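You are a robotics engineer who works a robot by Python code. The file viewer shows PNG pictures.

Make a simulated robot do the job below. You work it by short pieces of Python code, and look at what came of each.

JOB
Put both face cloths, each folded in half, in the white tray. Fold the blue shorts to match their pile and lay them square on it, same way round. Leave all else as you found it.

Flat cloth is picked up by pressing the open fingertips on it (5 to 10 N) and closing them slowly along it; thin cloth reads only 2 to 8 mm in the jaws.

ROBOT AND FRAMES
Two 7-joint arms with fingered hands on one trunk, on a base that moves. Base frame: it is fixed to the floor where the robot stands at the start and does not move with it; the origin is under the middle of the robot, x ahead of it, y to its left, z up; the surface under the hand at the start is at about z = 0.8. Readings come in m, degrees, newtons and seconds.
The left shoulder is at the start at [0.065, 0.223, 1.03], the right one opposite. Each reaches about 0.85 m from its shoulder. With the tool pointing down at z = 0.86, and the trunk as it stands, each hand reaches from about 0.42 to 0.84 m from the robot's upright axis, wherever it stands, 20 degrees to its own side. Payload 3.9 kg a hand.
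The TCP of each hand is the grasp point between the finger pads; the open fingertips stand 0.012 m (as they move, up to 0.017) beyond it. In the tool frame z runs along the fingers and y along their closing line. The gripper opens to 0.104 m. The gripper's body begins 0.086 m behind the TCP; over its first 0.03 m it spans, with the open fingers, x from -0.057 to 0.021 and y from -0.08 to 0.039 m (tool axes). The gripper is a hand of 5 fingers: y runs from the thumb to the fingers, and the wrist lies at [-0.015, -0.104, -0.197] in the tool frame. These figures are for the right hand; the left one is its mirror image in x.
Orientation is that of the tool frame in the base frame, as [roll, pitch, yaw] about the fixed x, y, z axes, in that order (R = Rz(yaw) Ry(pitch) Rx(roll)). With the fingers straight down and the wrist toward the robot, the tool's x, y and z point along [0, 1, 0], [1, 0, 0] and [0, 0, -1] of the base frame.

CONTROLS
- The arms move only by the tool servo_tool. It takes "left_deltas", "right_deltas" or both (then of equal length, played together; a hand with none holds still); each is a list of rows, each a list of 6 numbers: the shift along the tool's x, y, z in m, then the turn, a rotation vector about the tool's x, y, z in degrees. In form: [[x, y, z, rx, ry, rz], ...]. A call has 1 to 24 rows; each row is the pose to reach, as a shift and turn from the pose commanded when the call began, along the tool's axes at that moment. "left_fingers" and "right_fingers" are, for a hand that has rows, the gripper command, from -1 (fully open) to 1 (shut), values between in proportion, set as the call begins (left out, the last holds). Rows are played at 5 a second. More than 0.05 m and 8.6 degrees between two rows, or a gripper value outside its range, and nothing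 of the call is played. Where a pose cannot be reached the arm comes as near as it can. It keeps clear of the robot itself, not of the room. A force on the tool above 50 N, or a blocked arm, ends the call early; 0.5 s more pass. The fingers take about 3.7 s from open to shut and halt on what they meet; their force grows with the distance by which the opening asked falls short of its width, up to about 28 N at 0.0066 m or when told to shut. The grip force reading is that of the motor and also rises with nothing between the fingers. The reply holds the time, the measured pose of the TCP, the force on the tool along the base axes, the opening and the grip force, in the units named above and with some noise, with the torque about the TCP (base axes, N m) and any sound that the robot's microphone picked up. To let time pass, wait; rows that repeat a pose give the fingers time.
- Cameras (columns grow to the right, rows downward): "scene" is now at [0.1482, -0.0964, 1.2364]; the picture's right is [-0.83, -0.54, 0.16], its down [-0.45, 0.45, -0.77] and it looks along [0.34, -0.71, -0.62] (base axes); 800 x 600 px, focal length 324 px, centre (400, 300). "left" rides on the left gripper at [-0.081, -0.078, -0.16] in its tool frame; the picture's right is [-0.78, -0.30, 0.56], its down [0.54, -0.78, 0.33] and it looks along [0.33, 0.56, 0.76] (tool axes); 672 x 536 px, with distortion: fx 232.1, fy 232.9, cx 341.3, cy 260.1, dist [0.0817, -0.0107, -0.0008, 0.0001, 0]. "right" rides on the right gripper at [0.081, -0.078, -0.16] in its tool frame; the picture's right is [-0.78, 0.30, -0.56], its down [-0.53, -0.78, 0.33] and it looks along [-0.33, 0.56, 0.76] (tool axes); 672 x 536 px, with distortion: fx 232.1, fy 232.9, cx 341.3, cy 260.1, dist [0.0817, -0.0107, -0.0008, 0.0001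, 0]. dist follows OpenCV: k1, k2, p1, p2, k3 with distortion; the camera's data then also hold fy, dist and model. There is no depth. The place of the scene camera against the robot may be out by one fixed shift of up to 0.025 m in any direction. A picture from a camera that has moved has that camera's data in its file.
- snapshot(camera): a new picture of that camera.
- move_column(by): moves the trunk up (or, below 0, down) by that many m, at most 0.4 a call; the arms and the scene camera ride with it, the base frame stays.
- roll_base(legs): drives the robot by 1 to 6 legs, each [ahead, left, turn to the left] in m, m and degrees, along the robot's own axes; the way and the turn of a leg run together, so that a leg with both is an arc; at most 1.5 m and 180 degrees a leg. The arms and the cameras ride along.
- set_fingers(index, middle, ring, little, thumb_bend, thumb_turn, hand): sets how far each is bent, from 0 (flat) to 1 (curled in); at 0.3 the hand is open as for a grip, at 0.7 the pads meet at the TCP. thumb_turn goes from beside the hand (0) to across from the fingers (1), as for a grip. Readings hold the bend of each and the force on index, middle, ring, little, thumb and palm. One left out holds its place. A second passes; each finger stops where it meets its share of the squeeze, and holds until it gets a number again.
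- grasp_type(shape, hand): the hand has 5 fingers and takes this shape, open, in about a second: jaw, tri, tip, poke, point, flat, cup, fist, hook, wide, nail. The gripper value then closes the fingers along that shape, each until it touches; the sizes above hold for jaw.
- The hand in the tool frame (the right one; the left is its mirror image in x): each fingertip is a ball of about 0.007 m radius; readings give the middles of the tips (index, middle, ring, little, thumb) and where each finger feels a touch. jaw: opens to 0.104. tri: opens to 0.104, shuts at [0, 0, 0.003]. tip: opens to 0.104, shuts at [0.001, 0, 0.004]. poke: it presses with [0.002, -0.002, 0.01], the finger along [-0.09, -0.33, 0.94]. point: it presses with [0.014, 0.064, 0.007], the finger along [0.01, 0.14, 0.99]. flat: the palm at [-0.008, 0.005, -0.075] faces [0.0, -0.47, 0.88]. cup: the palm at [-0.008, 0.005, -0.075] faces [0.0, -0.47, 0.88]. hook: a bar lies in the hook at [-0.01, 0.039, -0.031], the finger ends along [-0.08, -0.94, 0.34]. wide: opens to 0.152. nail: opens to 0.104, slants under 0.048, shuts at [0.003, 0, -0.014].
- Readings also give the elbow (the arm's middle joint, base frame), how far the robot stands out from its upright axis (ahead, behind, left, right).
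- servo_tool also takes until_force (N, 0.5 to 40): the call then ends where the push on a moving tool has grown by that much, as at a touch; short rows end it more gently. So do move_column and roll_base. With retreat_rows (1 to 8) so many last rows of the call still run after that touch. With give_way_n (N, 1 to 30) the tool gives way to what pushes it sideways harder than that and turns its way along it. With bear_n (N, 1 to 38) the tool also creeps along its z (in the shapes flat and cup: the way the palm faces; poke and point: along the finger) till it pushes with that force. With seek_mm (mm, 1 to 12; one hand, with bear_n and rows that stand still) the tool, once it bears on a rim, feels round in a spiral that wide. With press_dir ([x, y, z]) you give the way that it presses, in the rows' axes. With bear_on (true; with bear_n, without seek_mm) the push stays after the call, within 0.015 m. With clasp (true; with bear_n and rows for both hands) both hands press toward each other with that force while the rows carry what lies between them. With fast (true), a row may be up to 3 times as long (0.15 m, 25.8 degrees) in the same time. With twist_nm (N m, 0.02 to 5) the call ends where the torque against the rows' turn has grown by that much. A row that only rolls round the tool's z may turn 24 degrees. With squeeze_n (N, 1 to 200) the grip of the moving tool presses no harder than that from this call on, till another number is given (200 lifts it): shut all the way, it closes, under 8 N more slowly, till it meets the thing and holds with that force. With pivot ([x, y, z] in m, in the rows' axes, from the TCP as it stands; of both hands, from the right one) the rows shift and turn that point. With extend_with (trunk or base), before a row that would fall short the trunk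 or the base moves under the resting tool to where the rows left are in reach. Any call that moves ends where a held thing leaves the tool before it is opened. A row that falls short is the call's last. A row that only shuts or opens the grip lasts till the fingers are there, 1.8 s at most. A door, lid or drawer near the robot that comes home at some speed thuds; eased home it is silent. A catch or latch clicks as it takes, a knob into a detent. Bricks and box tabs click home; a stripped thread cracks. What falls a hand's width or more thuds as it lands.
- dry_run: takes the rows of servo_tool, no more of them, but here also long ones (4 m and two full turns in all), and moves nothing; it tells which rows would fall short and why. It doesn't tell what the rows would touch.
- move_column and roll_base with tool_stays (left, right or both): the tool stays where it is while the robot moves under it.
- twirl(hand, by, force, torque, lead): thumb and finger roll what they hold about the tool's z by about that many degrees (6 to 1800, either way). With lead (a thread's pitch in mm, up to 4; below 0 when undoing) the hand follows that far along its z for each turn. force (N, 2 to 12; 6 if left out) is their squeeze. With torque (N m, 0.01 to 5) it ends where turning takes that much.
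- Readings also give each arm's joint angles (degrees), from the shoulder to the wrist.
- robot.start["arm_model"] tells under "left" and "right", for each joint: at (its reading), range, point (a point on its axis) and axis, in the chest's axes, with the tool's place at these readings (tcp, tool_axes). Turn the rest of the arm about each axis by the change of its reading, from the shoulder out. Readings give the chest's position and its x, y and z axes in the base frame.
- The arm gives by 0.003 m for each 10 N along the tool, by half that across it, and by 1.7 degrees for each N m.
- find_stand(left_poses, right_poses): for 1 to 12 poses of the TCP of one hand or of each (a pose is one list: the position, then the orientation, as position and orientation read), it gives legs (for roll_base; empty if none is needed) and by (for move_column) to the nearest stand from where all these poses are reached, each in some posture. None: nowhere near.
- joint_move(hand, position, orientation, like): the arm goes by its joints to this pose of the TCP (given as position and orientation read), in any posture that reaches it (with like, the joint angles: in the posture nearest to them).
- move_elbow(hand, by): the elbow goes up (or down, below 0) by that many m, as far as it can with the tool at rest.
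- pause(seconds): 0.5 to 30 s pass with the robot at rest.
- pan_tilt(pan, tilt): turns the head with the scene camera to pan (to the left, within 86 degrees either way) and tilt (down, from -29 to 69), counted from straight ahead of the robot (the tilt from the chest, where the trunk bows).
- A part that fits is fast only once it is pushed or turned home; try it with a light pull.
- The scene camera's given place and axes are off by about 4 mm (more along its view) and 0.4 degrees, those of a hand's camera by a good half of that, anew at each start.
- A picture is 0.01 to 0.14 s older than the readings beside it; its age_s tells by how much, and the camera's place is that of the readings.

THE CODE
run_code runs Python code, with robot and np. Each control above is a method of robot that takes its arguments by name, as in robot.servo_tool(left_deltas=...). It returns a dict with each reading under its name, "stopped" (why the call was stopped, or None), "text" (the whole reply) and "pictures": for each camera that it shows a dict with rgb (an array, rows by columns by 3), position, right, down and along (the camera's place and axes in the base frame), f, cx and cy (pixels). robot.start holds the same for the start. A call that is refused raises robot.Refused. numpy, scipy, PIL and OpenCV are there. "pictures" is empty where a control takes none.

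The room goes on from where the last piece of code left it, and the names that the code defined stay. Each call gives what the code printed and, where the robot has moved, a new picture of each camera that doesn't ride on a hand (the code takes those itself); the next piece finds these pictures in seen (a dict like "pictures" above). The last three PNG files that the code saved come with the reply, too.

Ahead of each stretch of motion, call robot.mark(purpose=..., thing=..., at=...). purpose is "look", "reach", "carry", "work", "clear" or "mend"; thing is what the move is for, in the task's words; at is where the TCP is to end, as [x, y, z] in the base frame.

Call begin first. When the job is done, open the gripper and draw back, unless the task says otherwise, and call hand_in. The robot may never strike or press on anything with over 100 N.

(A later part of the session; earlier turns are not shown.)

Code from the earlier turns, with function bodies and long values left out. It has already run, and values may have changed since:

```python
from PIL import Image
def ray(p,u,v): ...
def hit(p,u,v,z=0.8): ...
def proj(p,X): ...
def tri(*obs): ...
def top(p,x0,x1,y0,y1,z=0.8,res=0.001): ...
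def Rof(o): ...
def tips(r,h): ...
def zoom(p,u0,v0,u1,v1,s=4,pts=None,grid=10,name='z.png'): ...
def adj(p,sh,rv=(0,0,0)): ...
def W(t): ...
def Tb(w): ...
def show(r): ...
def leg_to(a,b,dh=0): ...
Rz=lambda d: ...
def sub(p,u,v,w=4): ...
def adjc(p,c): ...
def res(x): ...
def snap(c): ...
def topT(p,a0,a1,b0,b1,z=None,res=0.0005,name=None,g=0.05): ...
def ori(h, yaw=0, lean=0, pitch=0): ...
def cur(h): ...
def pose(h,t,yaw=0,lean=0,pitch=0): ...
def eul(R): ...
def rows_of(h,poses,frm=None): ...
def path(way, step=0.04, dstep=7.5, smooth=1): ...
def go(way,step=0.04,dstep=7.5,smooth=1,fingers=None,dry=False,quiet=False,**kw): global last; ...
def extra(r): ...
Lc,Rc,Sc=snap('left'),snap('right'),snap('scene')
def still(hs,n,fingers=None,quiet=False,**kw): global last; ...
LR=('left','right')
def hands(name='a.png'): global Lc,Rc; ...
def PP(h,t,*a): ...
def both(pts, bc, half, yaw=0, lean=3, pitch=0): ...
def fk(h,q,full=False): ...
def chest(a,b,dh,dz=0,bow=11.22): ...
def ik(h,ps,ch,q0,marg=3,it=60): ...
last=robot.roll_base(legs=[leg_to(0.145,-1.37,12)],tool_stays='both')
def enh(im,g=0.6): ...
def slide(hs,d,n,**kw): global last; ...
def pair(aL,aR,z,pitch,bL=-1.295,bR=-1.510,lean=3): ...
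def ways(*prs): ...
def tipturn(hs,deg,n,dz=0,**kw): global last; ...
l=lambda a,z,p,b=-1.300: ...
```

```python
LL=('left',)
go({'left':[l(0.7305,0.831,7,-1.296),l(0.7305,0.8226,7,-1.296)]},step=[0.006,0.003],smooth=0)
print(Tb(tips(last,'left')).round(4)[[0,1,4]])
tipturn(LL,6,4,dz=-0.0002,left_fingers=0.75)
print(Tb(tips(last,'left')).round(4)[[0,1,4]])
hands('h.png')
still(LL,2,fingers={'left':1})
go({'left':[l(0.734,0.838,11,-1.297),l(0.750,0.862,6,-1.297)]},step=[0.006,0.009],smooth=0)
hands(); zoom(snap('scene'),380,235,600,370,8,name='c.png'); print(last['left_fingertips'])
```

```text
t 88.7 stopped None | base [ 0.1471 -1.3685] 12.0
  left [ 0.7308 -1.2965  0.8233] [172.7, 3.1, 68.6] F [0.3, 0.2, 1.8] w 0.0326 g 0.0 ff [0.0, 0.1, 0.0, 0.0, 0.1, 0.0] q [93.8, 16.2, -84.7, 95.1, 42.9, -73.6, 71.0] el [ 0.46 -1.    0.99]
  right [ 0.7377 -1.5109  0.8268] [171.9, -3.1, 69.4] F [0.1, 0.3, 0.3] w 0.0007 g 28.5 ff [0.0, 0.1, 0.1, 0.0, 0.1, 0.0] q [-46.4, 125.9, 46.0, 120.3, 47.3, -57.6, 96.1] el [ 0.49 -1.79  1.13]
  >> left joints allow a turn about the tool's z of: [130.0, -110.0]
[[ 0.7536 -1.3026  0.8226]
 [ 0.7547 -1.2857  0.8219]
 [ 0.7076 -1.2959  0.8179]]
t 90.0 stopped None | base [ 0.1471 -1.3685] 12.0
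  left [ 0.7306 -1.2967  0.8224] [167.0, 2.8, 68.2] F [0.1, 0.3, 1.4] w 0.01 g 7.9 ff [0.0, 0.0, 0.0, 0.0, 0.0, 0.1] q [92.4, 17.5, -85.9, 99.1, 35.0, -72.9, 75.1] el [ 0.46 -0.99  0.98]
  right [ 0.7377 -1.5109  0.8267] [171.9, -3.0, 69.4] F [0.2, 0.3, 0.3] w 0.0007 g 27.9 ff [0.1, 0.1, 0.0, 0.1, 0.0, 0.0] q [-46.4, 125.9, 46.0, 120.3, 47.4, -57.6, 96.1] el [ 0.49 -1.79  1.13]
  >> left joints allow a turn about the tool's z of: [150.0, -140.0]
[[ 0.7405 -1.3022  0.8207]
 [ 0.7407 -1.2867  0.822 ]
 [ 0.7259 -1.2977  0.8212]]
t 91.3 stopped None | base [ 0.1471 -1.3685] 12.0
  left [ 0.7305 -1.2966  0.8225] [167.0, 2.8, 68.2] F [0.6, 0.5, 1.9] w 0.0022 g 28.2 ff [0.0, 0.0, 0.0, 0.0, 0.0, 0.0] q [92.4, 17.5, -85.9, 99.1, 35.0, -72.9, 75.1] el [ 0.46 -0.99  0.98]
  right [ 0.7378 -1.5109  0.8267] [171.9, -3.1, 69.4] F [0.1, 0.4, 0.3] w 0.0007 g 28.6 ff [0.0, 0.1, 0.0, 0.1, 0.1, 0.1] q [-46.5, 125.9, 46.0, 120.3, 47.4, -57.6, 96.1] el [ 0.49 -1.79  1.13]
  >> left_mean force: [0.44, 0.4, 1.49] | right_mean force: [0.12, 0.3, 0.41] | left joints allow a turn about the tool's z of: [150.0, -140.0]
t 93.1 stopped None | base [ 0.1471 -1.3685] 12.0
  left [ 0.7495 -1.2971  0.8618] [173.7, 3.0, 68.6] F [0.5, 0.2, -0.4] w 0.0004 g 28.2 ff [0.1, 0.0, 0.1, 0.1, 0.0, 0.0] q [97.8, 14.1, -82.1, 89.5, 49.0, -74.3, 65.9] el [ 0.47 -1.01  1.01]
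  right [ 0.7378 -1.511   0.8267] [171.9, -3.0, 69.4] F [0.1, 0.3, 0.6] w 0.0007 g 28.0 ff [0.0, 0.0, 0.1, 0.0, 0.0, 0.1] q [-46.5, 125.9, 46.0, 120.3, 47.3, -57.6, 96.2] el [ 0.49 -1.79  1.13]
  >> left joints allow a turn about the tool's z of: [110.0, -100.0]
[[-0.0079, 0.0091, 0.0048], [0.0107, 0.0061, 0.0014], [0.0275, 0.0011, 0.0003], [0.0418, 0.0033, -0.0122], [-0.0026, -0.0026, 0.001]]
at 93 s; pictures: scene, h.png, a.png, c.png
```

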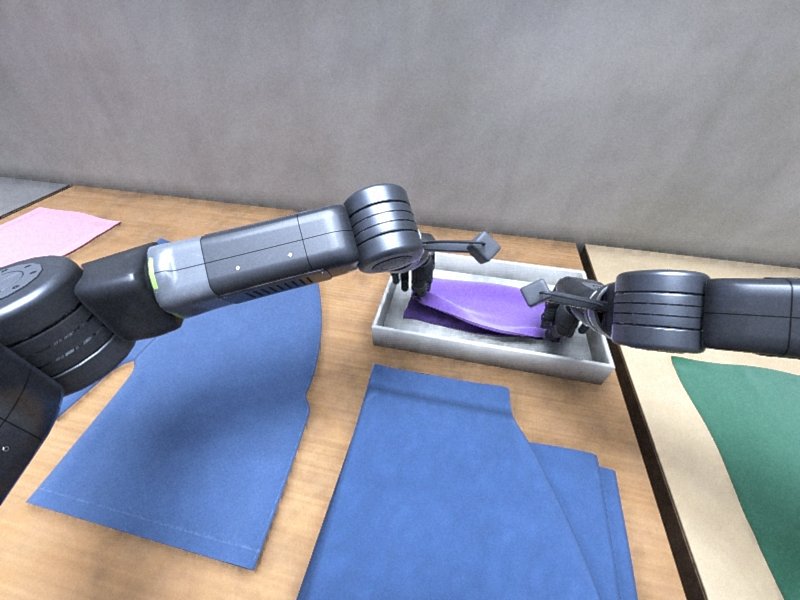

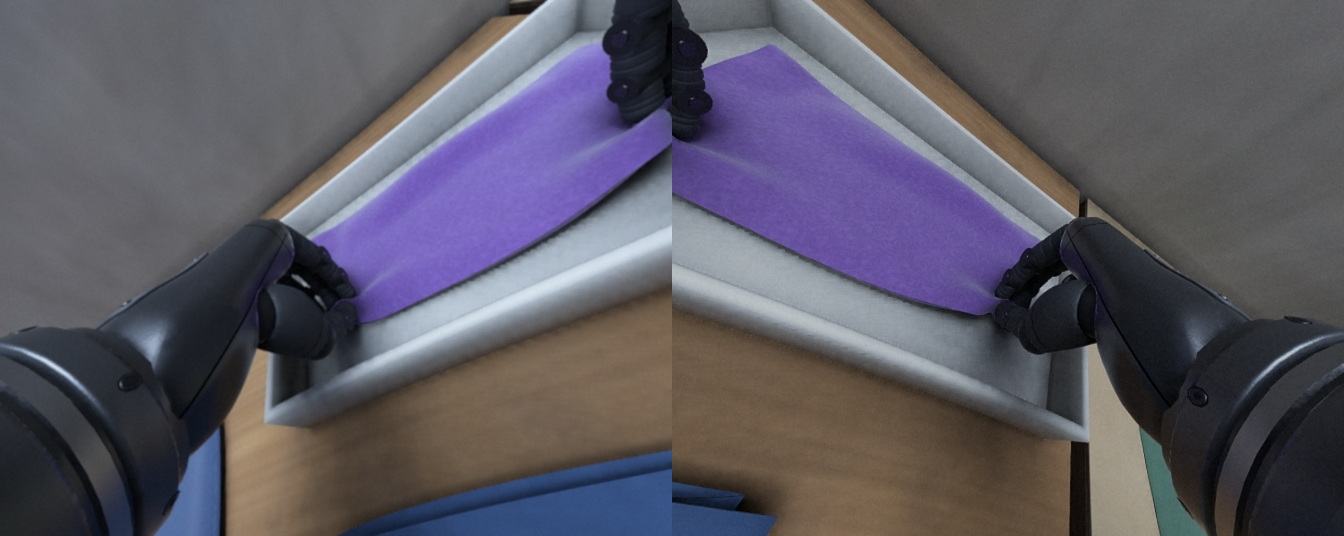

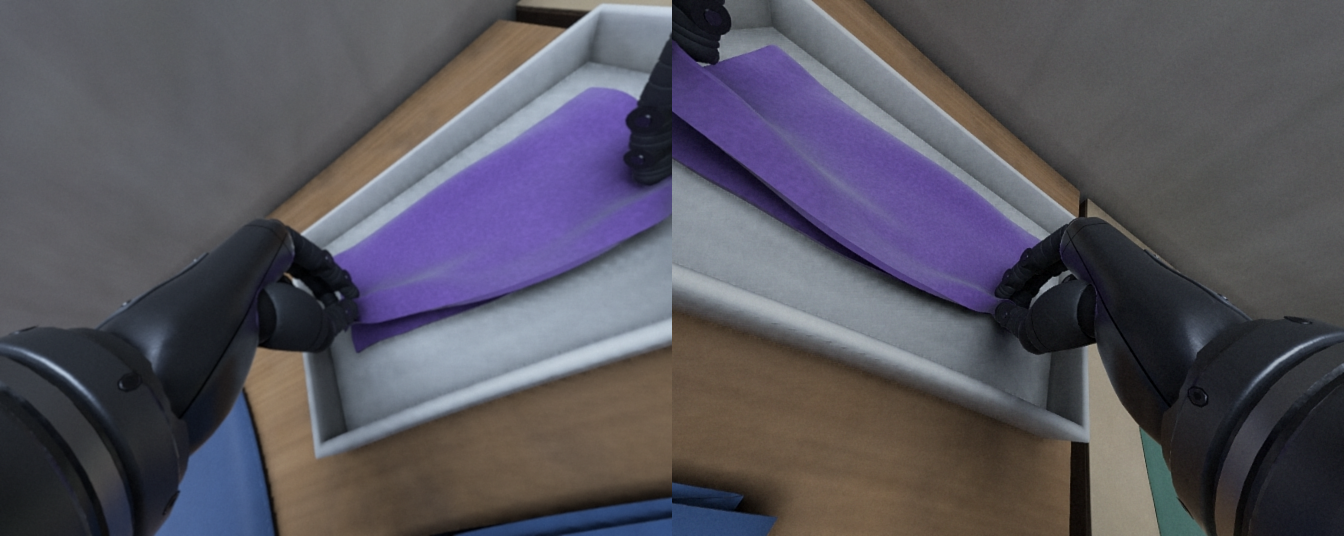

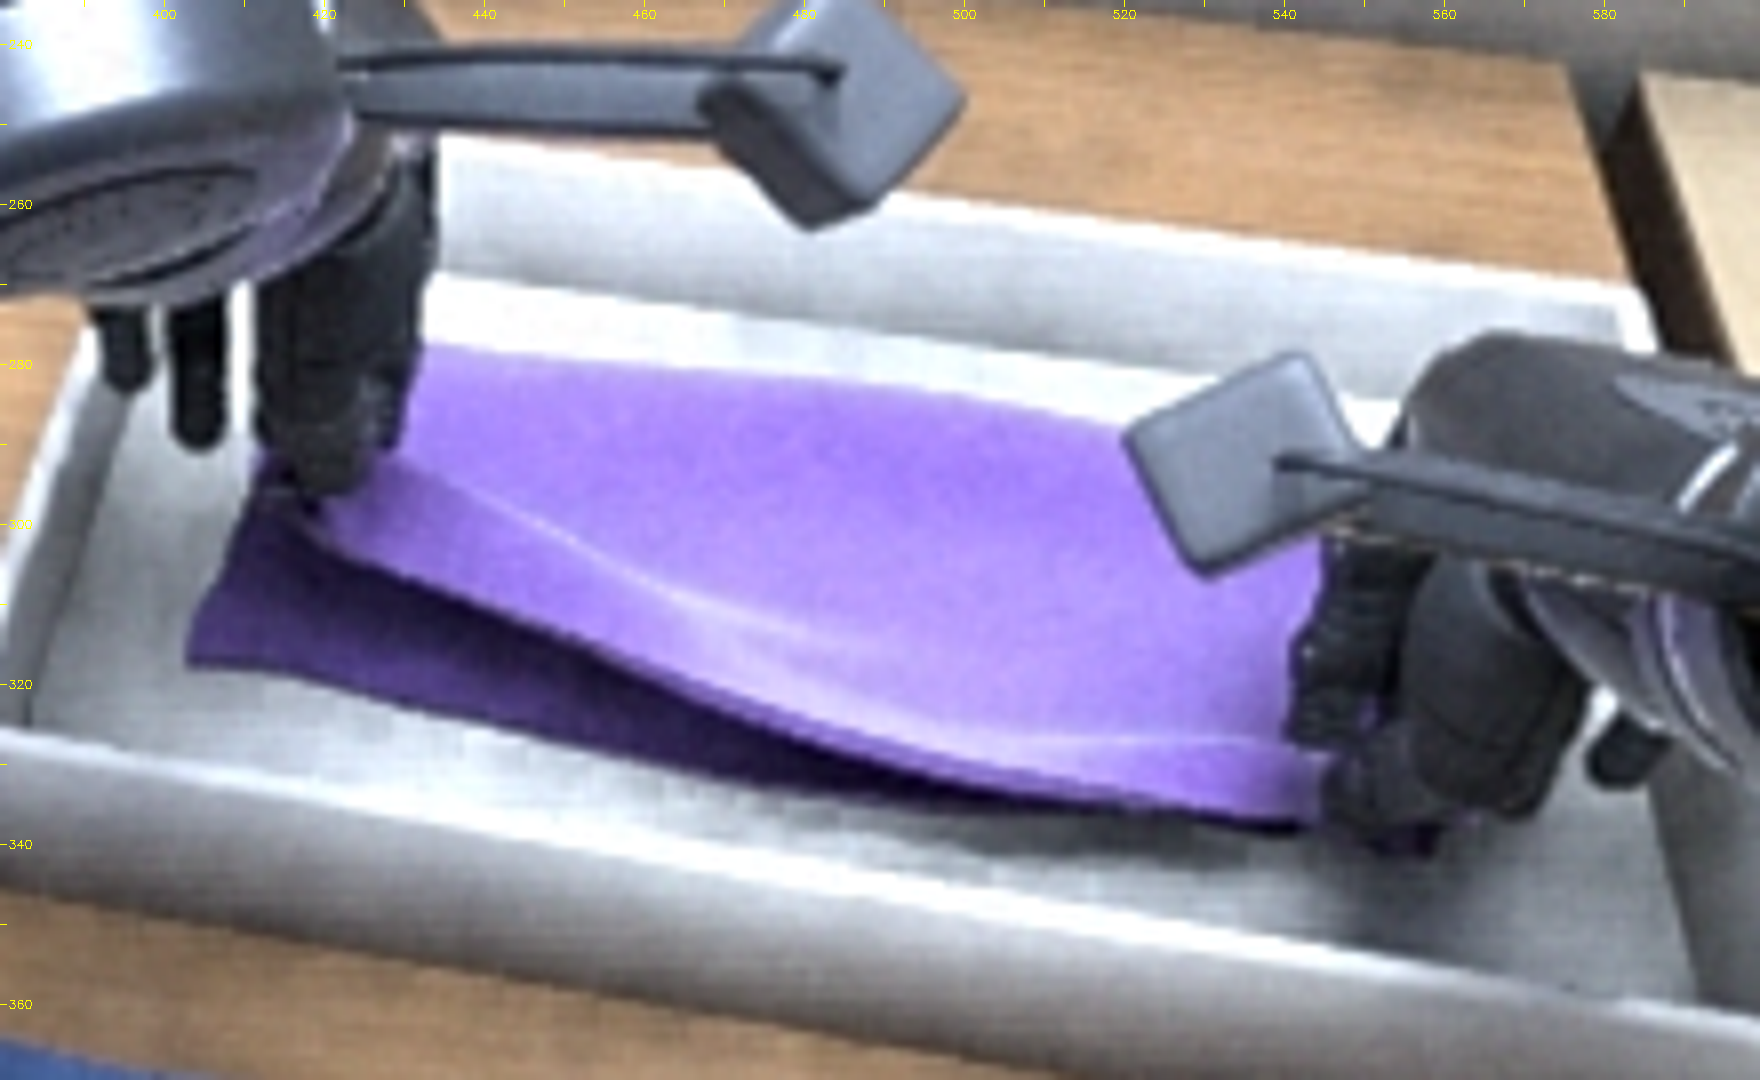

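```python
print('bottom corner',Tb(hit(Lc,*sub(Lc,356,352),0.811)))
robot.mark(purpose='mend',thing='purple face cloth',at=W([0.768,-1.295,0.829]).round(3).tolist())
go({'left':[l(0.775,0.878,4,-1.305),l(0.802,0.878,2,-1.309),l(0.797,0.858,2,-1.303),l(0.778,0.84,4,-1.297)]},step=0.009)
hands()
Image.fromarray(np.hstack([enh(topT(p,0.68,0.89,-1.57,-1.24,z=0.811,res=0.0005,g=0.025)) for p in (snap('scene'),Lc,Rc)])).save('b.png')
zoom(snap('scene'),380,255,600,370,8,name='c.png')
```

```text
bottom corner [ 0.72959898 -1.26985836  0.811     ]
t 95.9 stopped None | base [ 0.1471 -1.3685] 12.0
  left [ 0.7784 -1.2973  0.8406] [176.3, 3.1, 68.9] F [0.0, -0.1, 0.5] w 0.0004 g 27.9 ff [0.0, 0.0, 0.0, 0.0, 0.0, 0.0] q [96.4, 10.4, -82.6, 79.0, 51.1, -70.4, 60.5] el [ 0.47 -1.03  1.  ]
  right [ 0.7377 -1.5109  0.8268] [171.9, -3.1, 69.4] F [0.3, 0.6, 0.3] w 0.0007 g 27.8 ff [0.0, 0.0, 0.0, 0.1, 0.0, 0.0] q [-46.6, 125.9, 45.9, 120.3, 47.2, -57.5, 96.2] el [ 0.49 -1.79  1.13]
  >> left joints allow a turn about the tool's z of: [90.0, -80.0]
at 96 s; pictures: scene, a.png, b.png, c.png
```

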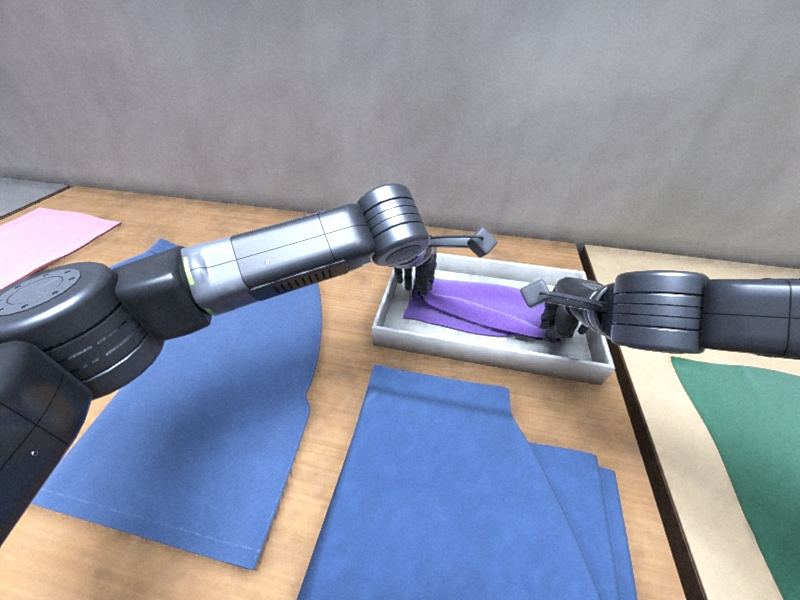

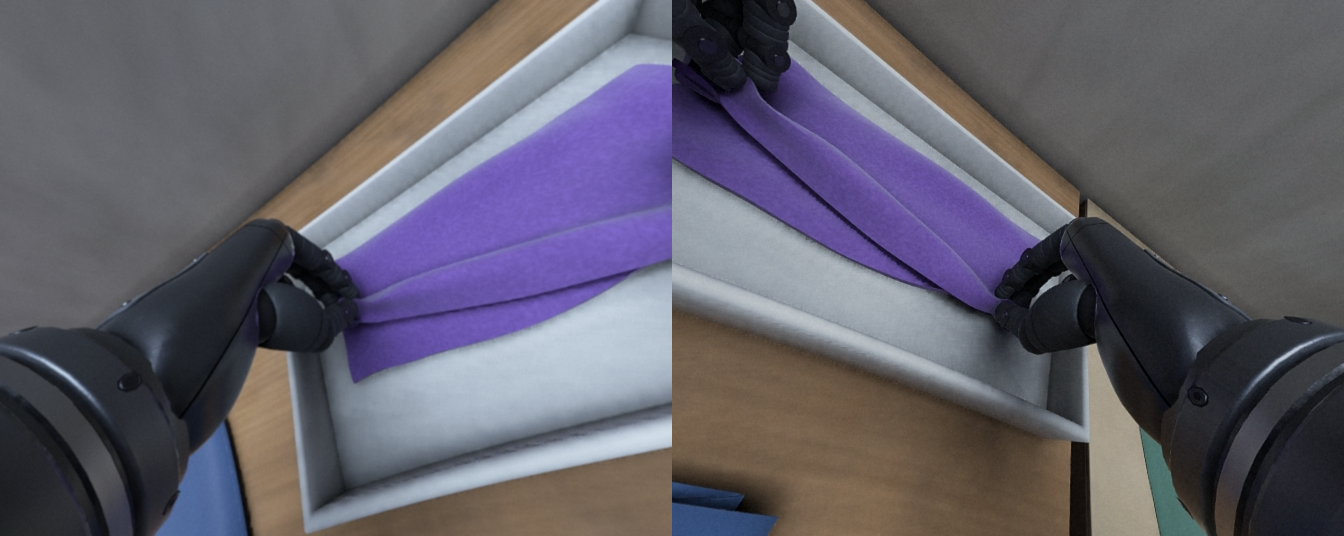

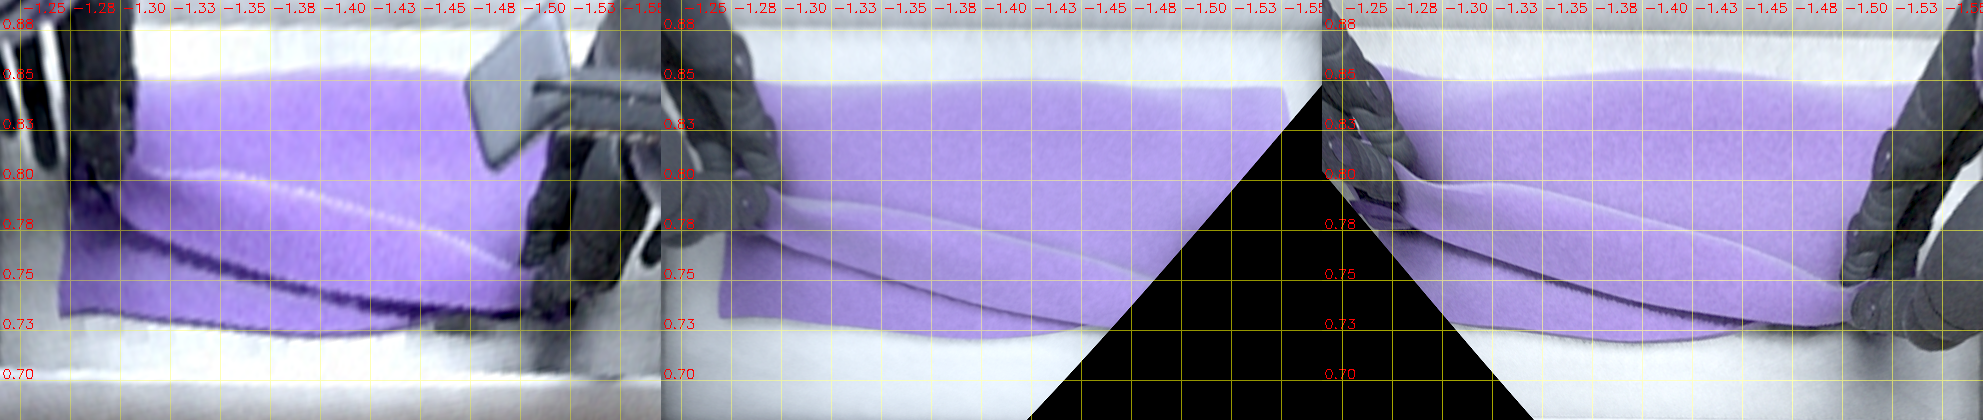

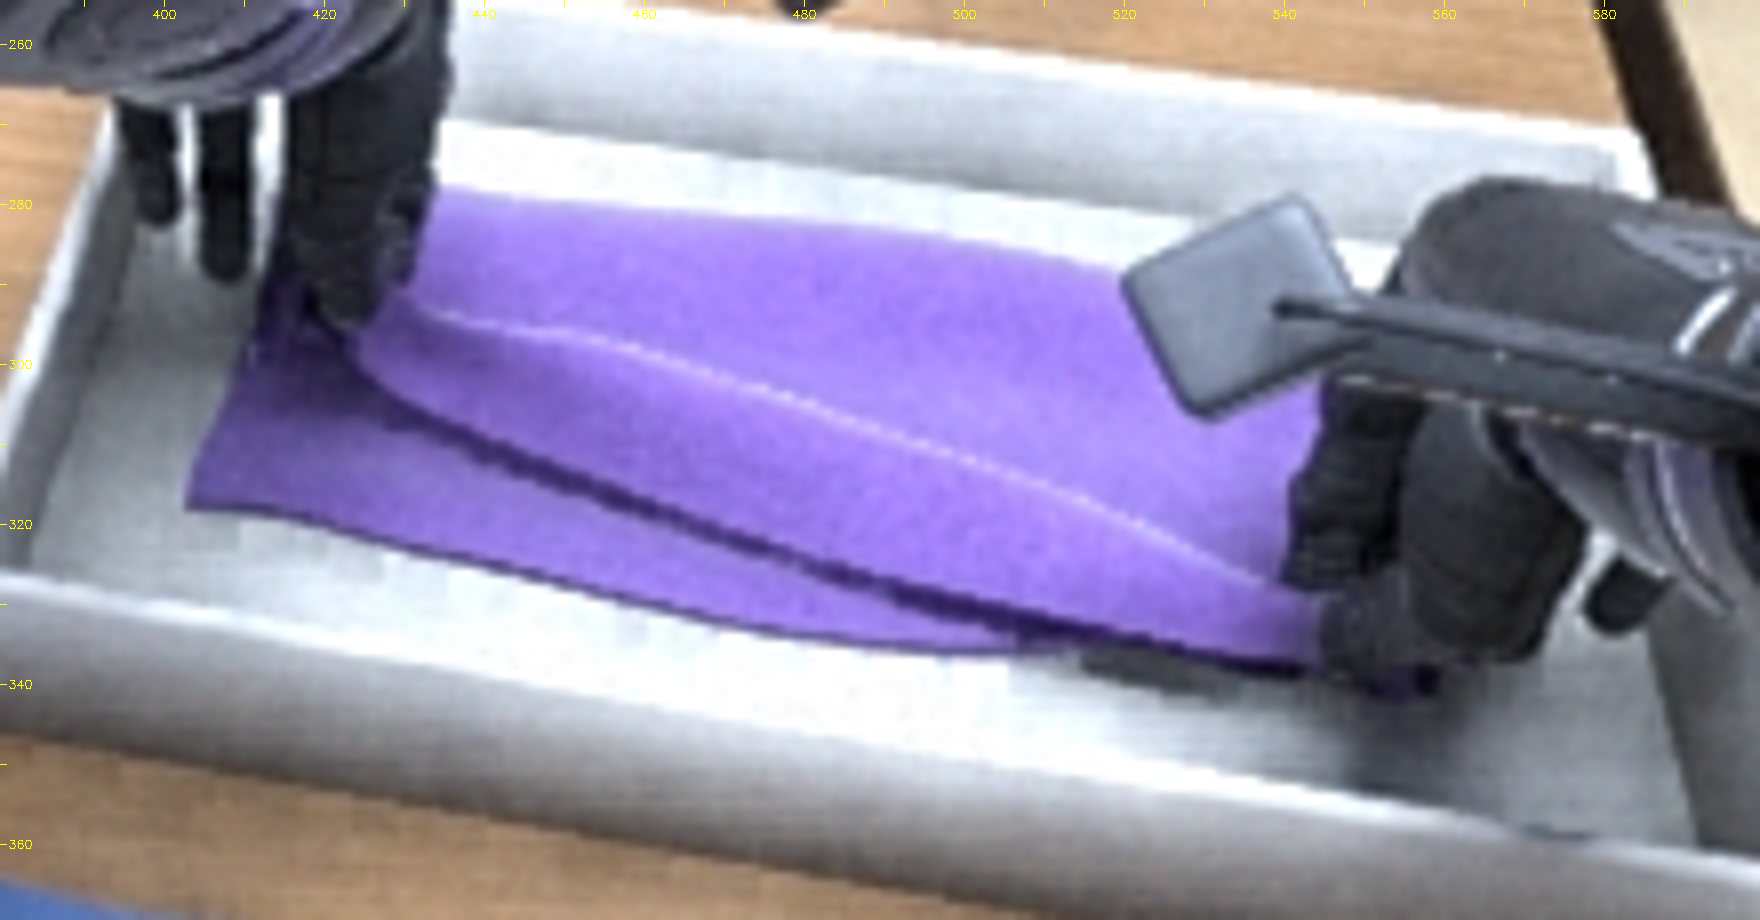

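```python
go({'left':[l(0.788,0.834,4,-1.299),l(0.822,0.834,6,-1.310)]},step=0.007)
hands()
Image.fromarray(np.hstack([enh(topT(p,0.68,0.89,-1.57,-1.24,z=0.811,res=0.0005,g=0.025)) for p in (snap('scene'),Lc,Rc)])).save('b.png')
```

```text
t 97.8 stopped None | base [ 0.1471 -1.3685] 12.0
  left [ 0.8217 -1.3096  0.8339] [174.3, 2.9, 68.7] F [-0.1, 0.4, 1.3] w 0.0004 g 28.4 ff [0.1, 0.1, 0.1, 0.0, 0.1, 0.1] q [95.7, 3.9, -82.4, 65.8, 49.9, -64.8, 55.5] el [ 0.48 -1.07  1.  ]
  right [ 0.7378 -1.5109  0.8267] [171.9, -3.1, 69.4] F [0.5, 0.7, 0.4] w 0.0007 g 27.7 ff [0.1, 0.0, 0.0, 0.0, 0.0, 0.0] q [-46.6, 126.0, 45.9, 120.3, 47.2, -57.6, 96.3] el [ 0.49 -1.79  1.13]
  >> left joints allow a turn about the tool's z of: [70.0, -60.0]
at 98 s; pictures: scene, a.png, b.png
```

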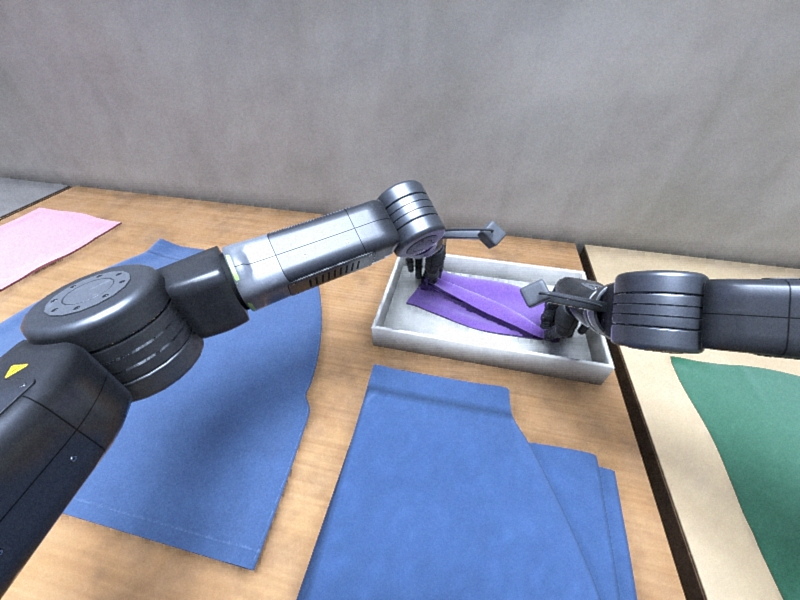

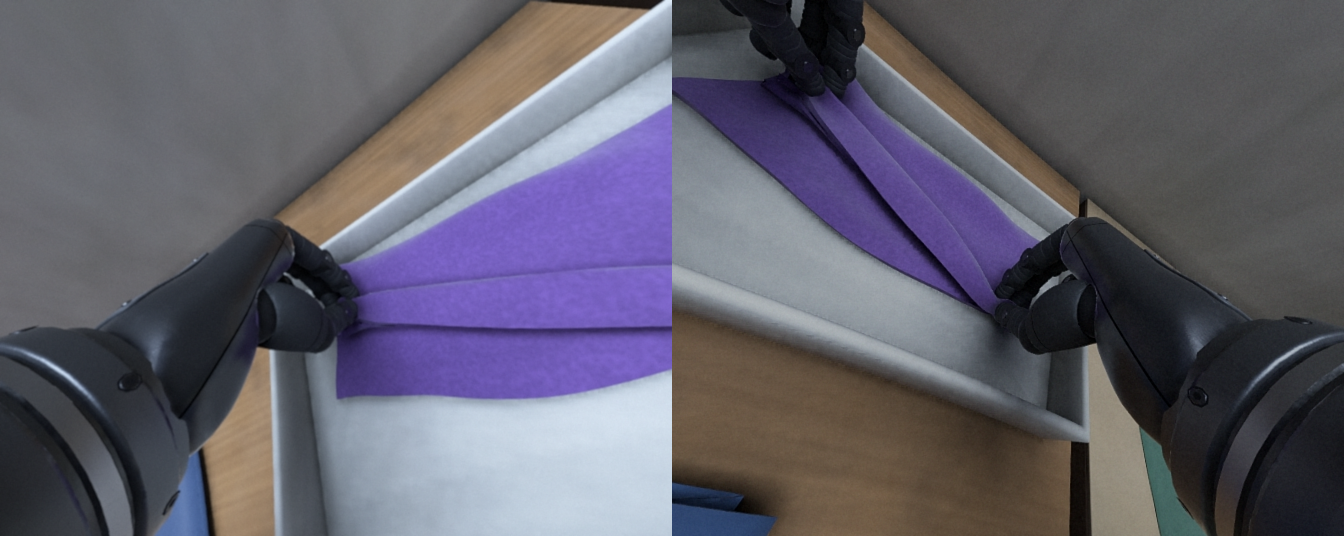

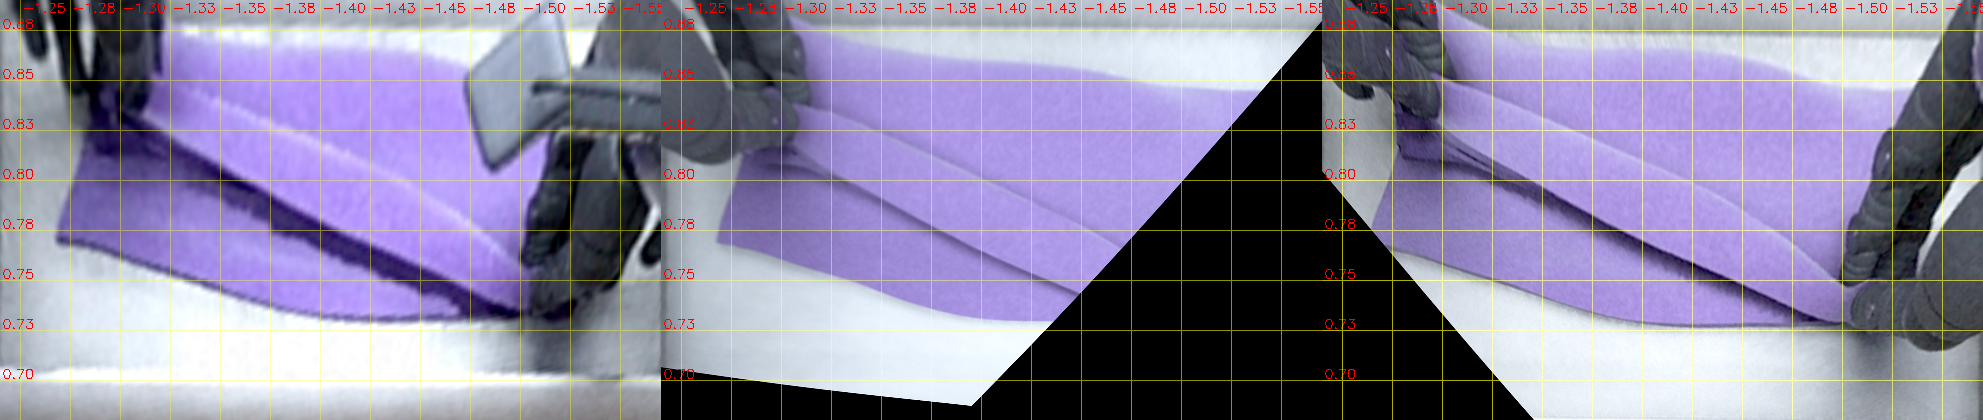

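```python
go({'left':[l(0.781,0.8335,4,-1.297)]},step=0.008)
hands('h.png')
print('bottom corner?'); Image.fromarray(np.hstack([enh(topT(p,0.68,0.89,-1.57,-1.24,z=0.811,res=0.0005,g=0.025)) for p in (snap('scene'),Lc,Rc)])).save('b.png')
rr=lambda a,z,p,b=-1.511: pose('right',[a,b,z],-0.8,3,p)
w={'left':[l(0.785,0.868,3,-1.298),l(0.812,0.915,0,-1.304),l(0.840,0.936,0,-1.309)],
   'right':[rr(0.745,0.84,8),rr(0.762,0.862,5,-1.508),rr(0.775,0.872,4,-1.506)]}
r=go(w,dry=True)
if 'every row' in r['text']:
    go(w,step=0.012); hands(); zoom(snap('scene'),380,215,600,370,7,name='c.png')
```

```text
t 99.4 stopped None | base [ 0.1471 -1.3685] 12.0
  left [ 0.7814 -1.2967  0.8336] [175.3, 3.3, 68.8] F [1.2, -1.0, 2.3] w 0.0004 g 28.2 ff [0.0, 0.1, 0.0, 0.0, 0.0, 0.0] q [95.9, 10.6, -83.2, 79.2, 49.7, -69.2, 61.3] el [ 0.47 -1.03  1.  ]
  right [ 0.7377 -1.5109  0.8267] [171.9, -3.1, 69.4] F [0.4, 0.8, 0.3] w 0.0007 g 27.6 ff [0.1, 0.0, 0.2, 0.0, 0.0, 0.0] q [-46.3, 125.8, 46.0, 120.4, 47.4, -57.6, 96.1] el [ 0.49 -1.79  1.12]
  >> left joints allow a turn about the tool's z of: [90.0, -80.0]
bottom corner?
4 rows: every row is in reach
left fingertips at the last pose, as now bent (base frame): [[0.342, -1.53, 0.93], [0.346, -1.511, 0.932], [0.347, -1.494, 0.934], [0.354, -1.481, 0.945], [0.333, -1.52, 0.934]]
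right fingertips at the last pose, as now bent (base frame): [[0.218, -1.676, 0.869], [0.21, -1.691, 0.868], [0.198, -1.707, 0.87], [0.193, -1.722, 0.882], [0.202, -1.676, 0.87]]
t 102.1 stopped None | base [ 0.1471 -1.3685] 12.0
  left [ 0.8407 -1.3103  0.9348] [-179.7, 2.6, 69.0] F [0.8, -0.5, -0.1] w 0.0004 g 27.7 ff [0.0, 0.0, 0.1, 0.0, 0.0, 0.0] q [108.8, -4.6, -80.6, 45.4, 68.3, -70.8, 40.0] el [ 0.49 -1.11  1.07]
  right [ 0.7748 -1.5059  0.8722] [176.2, -2.9, 69.1] F [0.1, 0.2, 0.2] w 0.0007 g 27.9 ff [0.0, 0.1, 0.1, 0.0, 0.0, 0.0] q [-41.9, 130.7, 48.0, 108.7, 66.4, -54.9, 81.4] el [ 0.49 -1.77  1.15]
  >> left joints allow a turn about the tool's z of: [40.0, -30.0] | right joints allow a turn about the tool's z of: [70.0, -140.0]
at 102 s; pictures: scene, b.png, a.png, c.png
```

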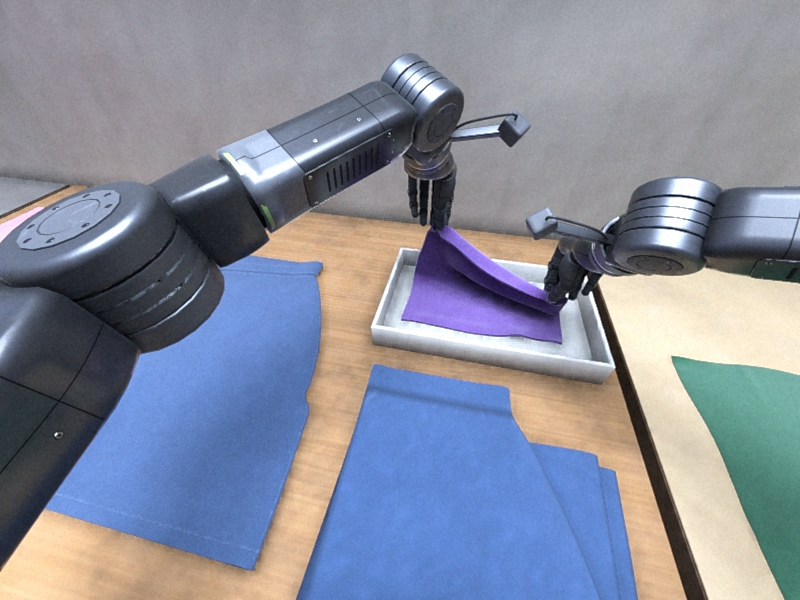

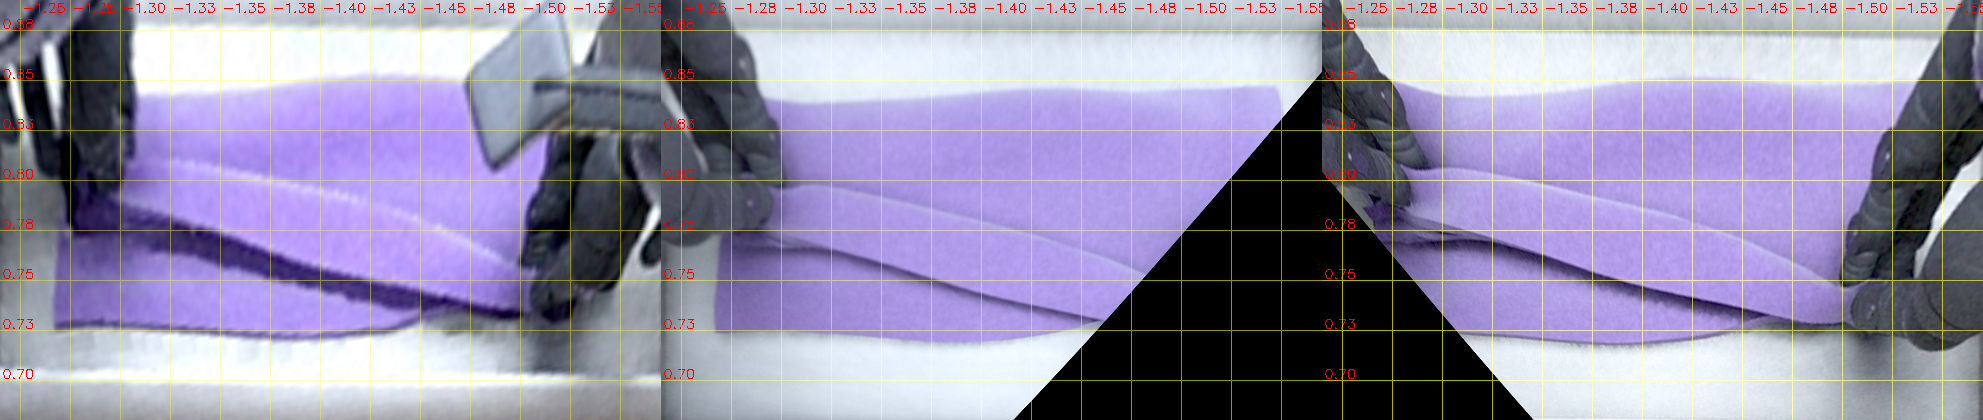

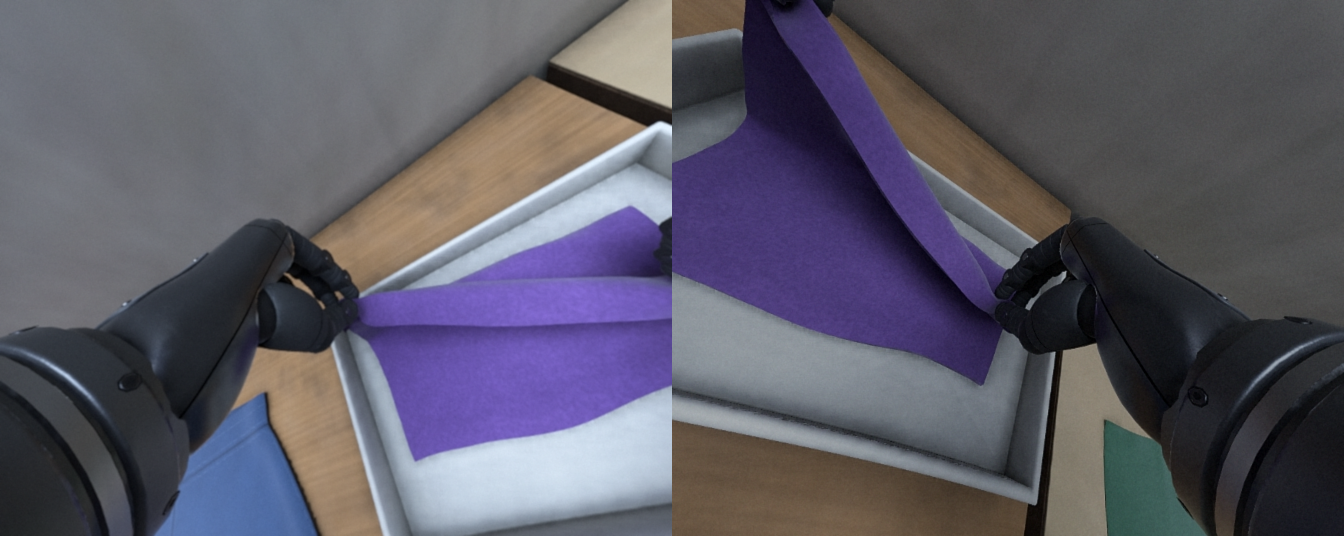

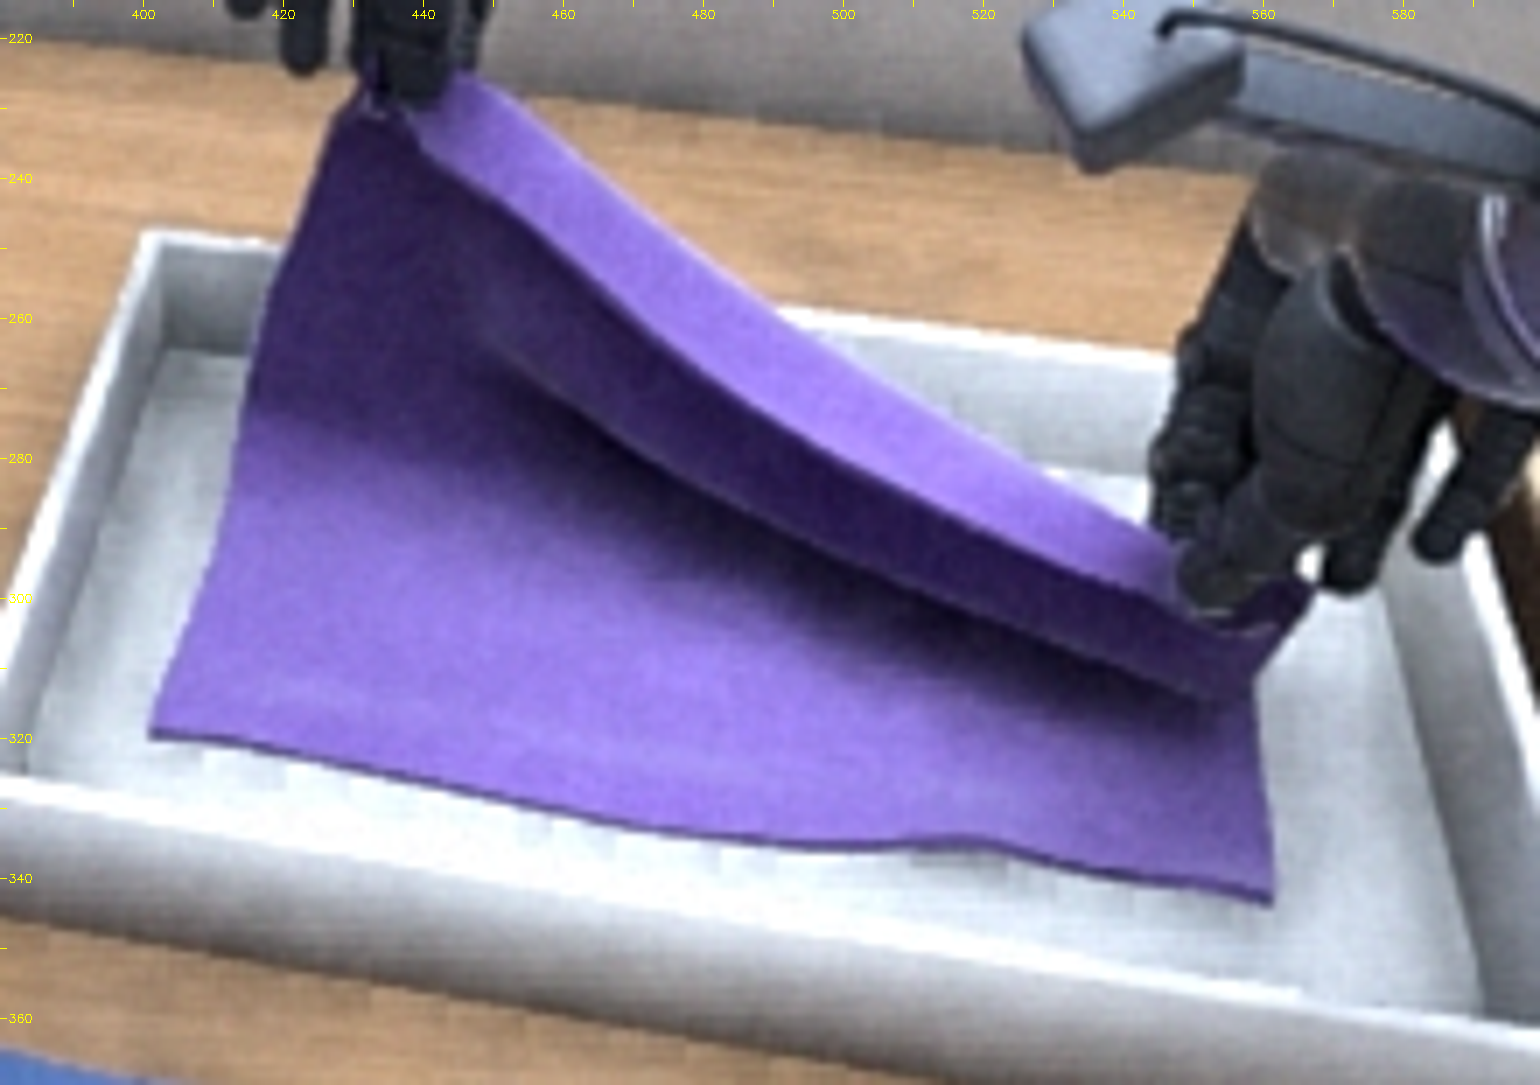

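```python
Sc=snap('scene')
print([Tb(hit(Lc,*sub(Lc,415,461),0.811)).round(4),Tb(hit(Rc,*sub(Rc,983-672,385),0.811)).round(4),Tb(hit(Sc,401,319.5,0.811)).round(4),Tb(hit(Sc,561,343.5,0.811)).round(4)])
w={'left':[l(0.843,0.936,0,-1.302),l(0.845,0.935,0,-1.297),l(0.861,0.915,0,-1.296),l(0.838,0.892,0,-1.296),l(0.805,0.862,2,-1.296),l(0.782,0.842,4,-1.296)],
   'right':[rr(0.805,0.912,2,-1.507),rr(0.842,0.935,0,-1.509),rr(0.859,0.915,0,-1.509),rr(0.836,0.892,0,-1.509),rr(0.803,0.862,2,-1.509),rr(0.780,0.842,4,-1.509)]}
r=go(w,dry=True)
if 'every row' in r['text']:
    robot.mark(purpose='mend',thing='purple face cloth',at=W([0.76,-1.509,0.829]).round(3).tolist())
    go(w,step=[0.014,0.014,0.008,0.01,0.012,0.011]); hands(); zoom(snap('scene'),380,215,600,370,7,name='c.png')
    Image.fromarray(np.hstack([enh(topT(p,0.68,0.89,-1.57,-1.24,z=0.811,res=0.0005,g=0.025)) for p in (snap('scene'),Lc,Rc)])).save('b.png')
```

```text
[array([ 0.7252, -1.267 ,  0.811 ]), array([ 0.7226, -1.5285,  0.811 ]), array([ 0.7264, -1.268 ,  0.811 ]), array([ 0.7272, -1.5283,  0.811 ])]
6 rows: every row is in reach
left fingertips at the last pose, as now bent (base frame): [[0.292, -1.497, 0.838], [0.296, -1.478, 0.84], [0.297, -1.461, 0.841], [0.304, -1.447, 0.852], [0.283, -1.487, 0.841]]
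right fingertips at the last pose, as now bent (base frame): [[0.222, -1.681, 0.839], [0.214, -1.696, 0.838], [0.202, -1.712, 0.839], [0.197, -1.727, 0.852], [0.206, -1.681, 0.839]]
t 106.6 stopped None | base [ 0.1471 -1.3685] 12.0
  left [ 0.7817 -1.2957  0.8419] [176.0, 3.1, 68.9] F [0.5, 0.3, 0.7] w 0.0004 g 27.7 ff [0.0, 0.1, 0.0, 0.0, 0.1, 0.1] q [100.9, 10.7, -89.0, 78.5, 55.3, -66.3, 63.1] el [ 0.47 -1.03  1.03]
  right [ 0.7803 -1.5091  0.8418] [176.1, -2.9, 69.2] F [0.0, 0.3, -0.1] w 0.0007 g 28.0 ff [0.0, 0.0, 0.1, 0.0, 0.0, 0.0] q [-45.9, 130.9, 46.6, 107.8, 61.5, -52.0, 84.4] el [ 0.5  -1.77  1.14]
  >> left joints allow a turn about the tool's z of: [90.0, -80.0] | right joints allow a turn about the tool's z of: [70.0, -30.0]
at 107 s; pictures: scene, a.png, c.png, b.png
```

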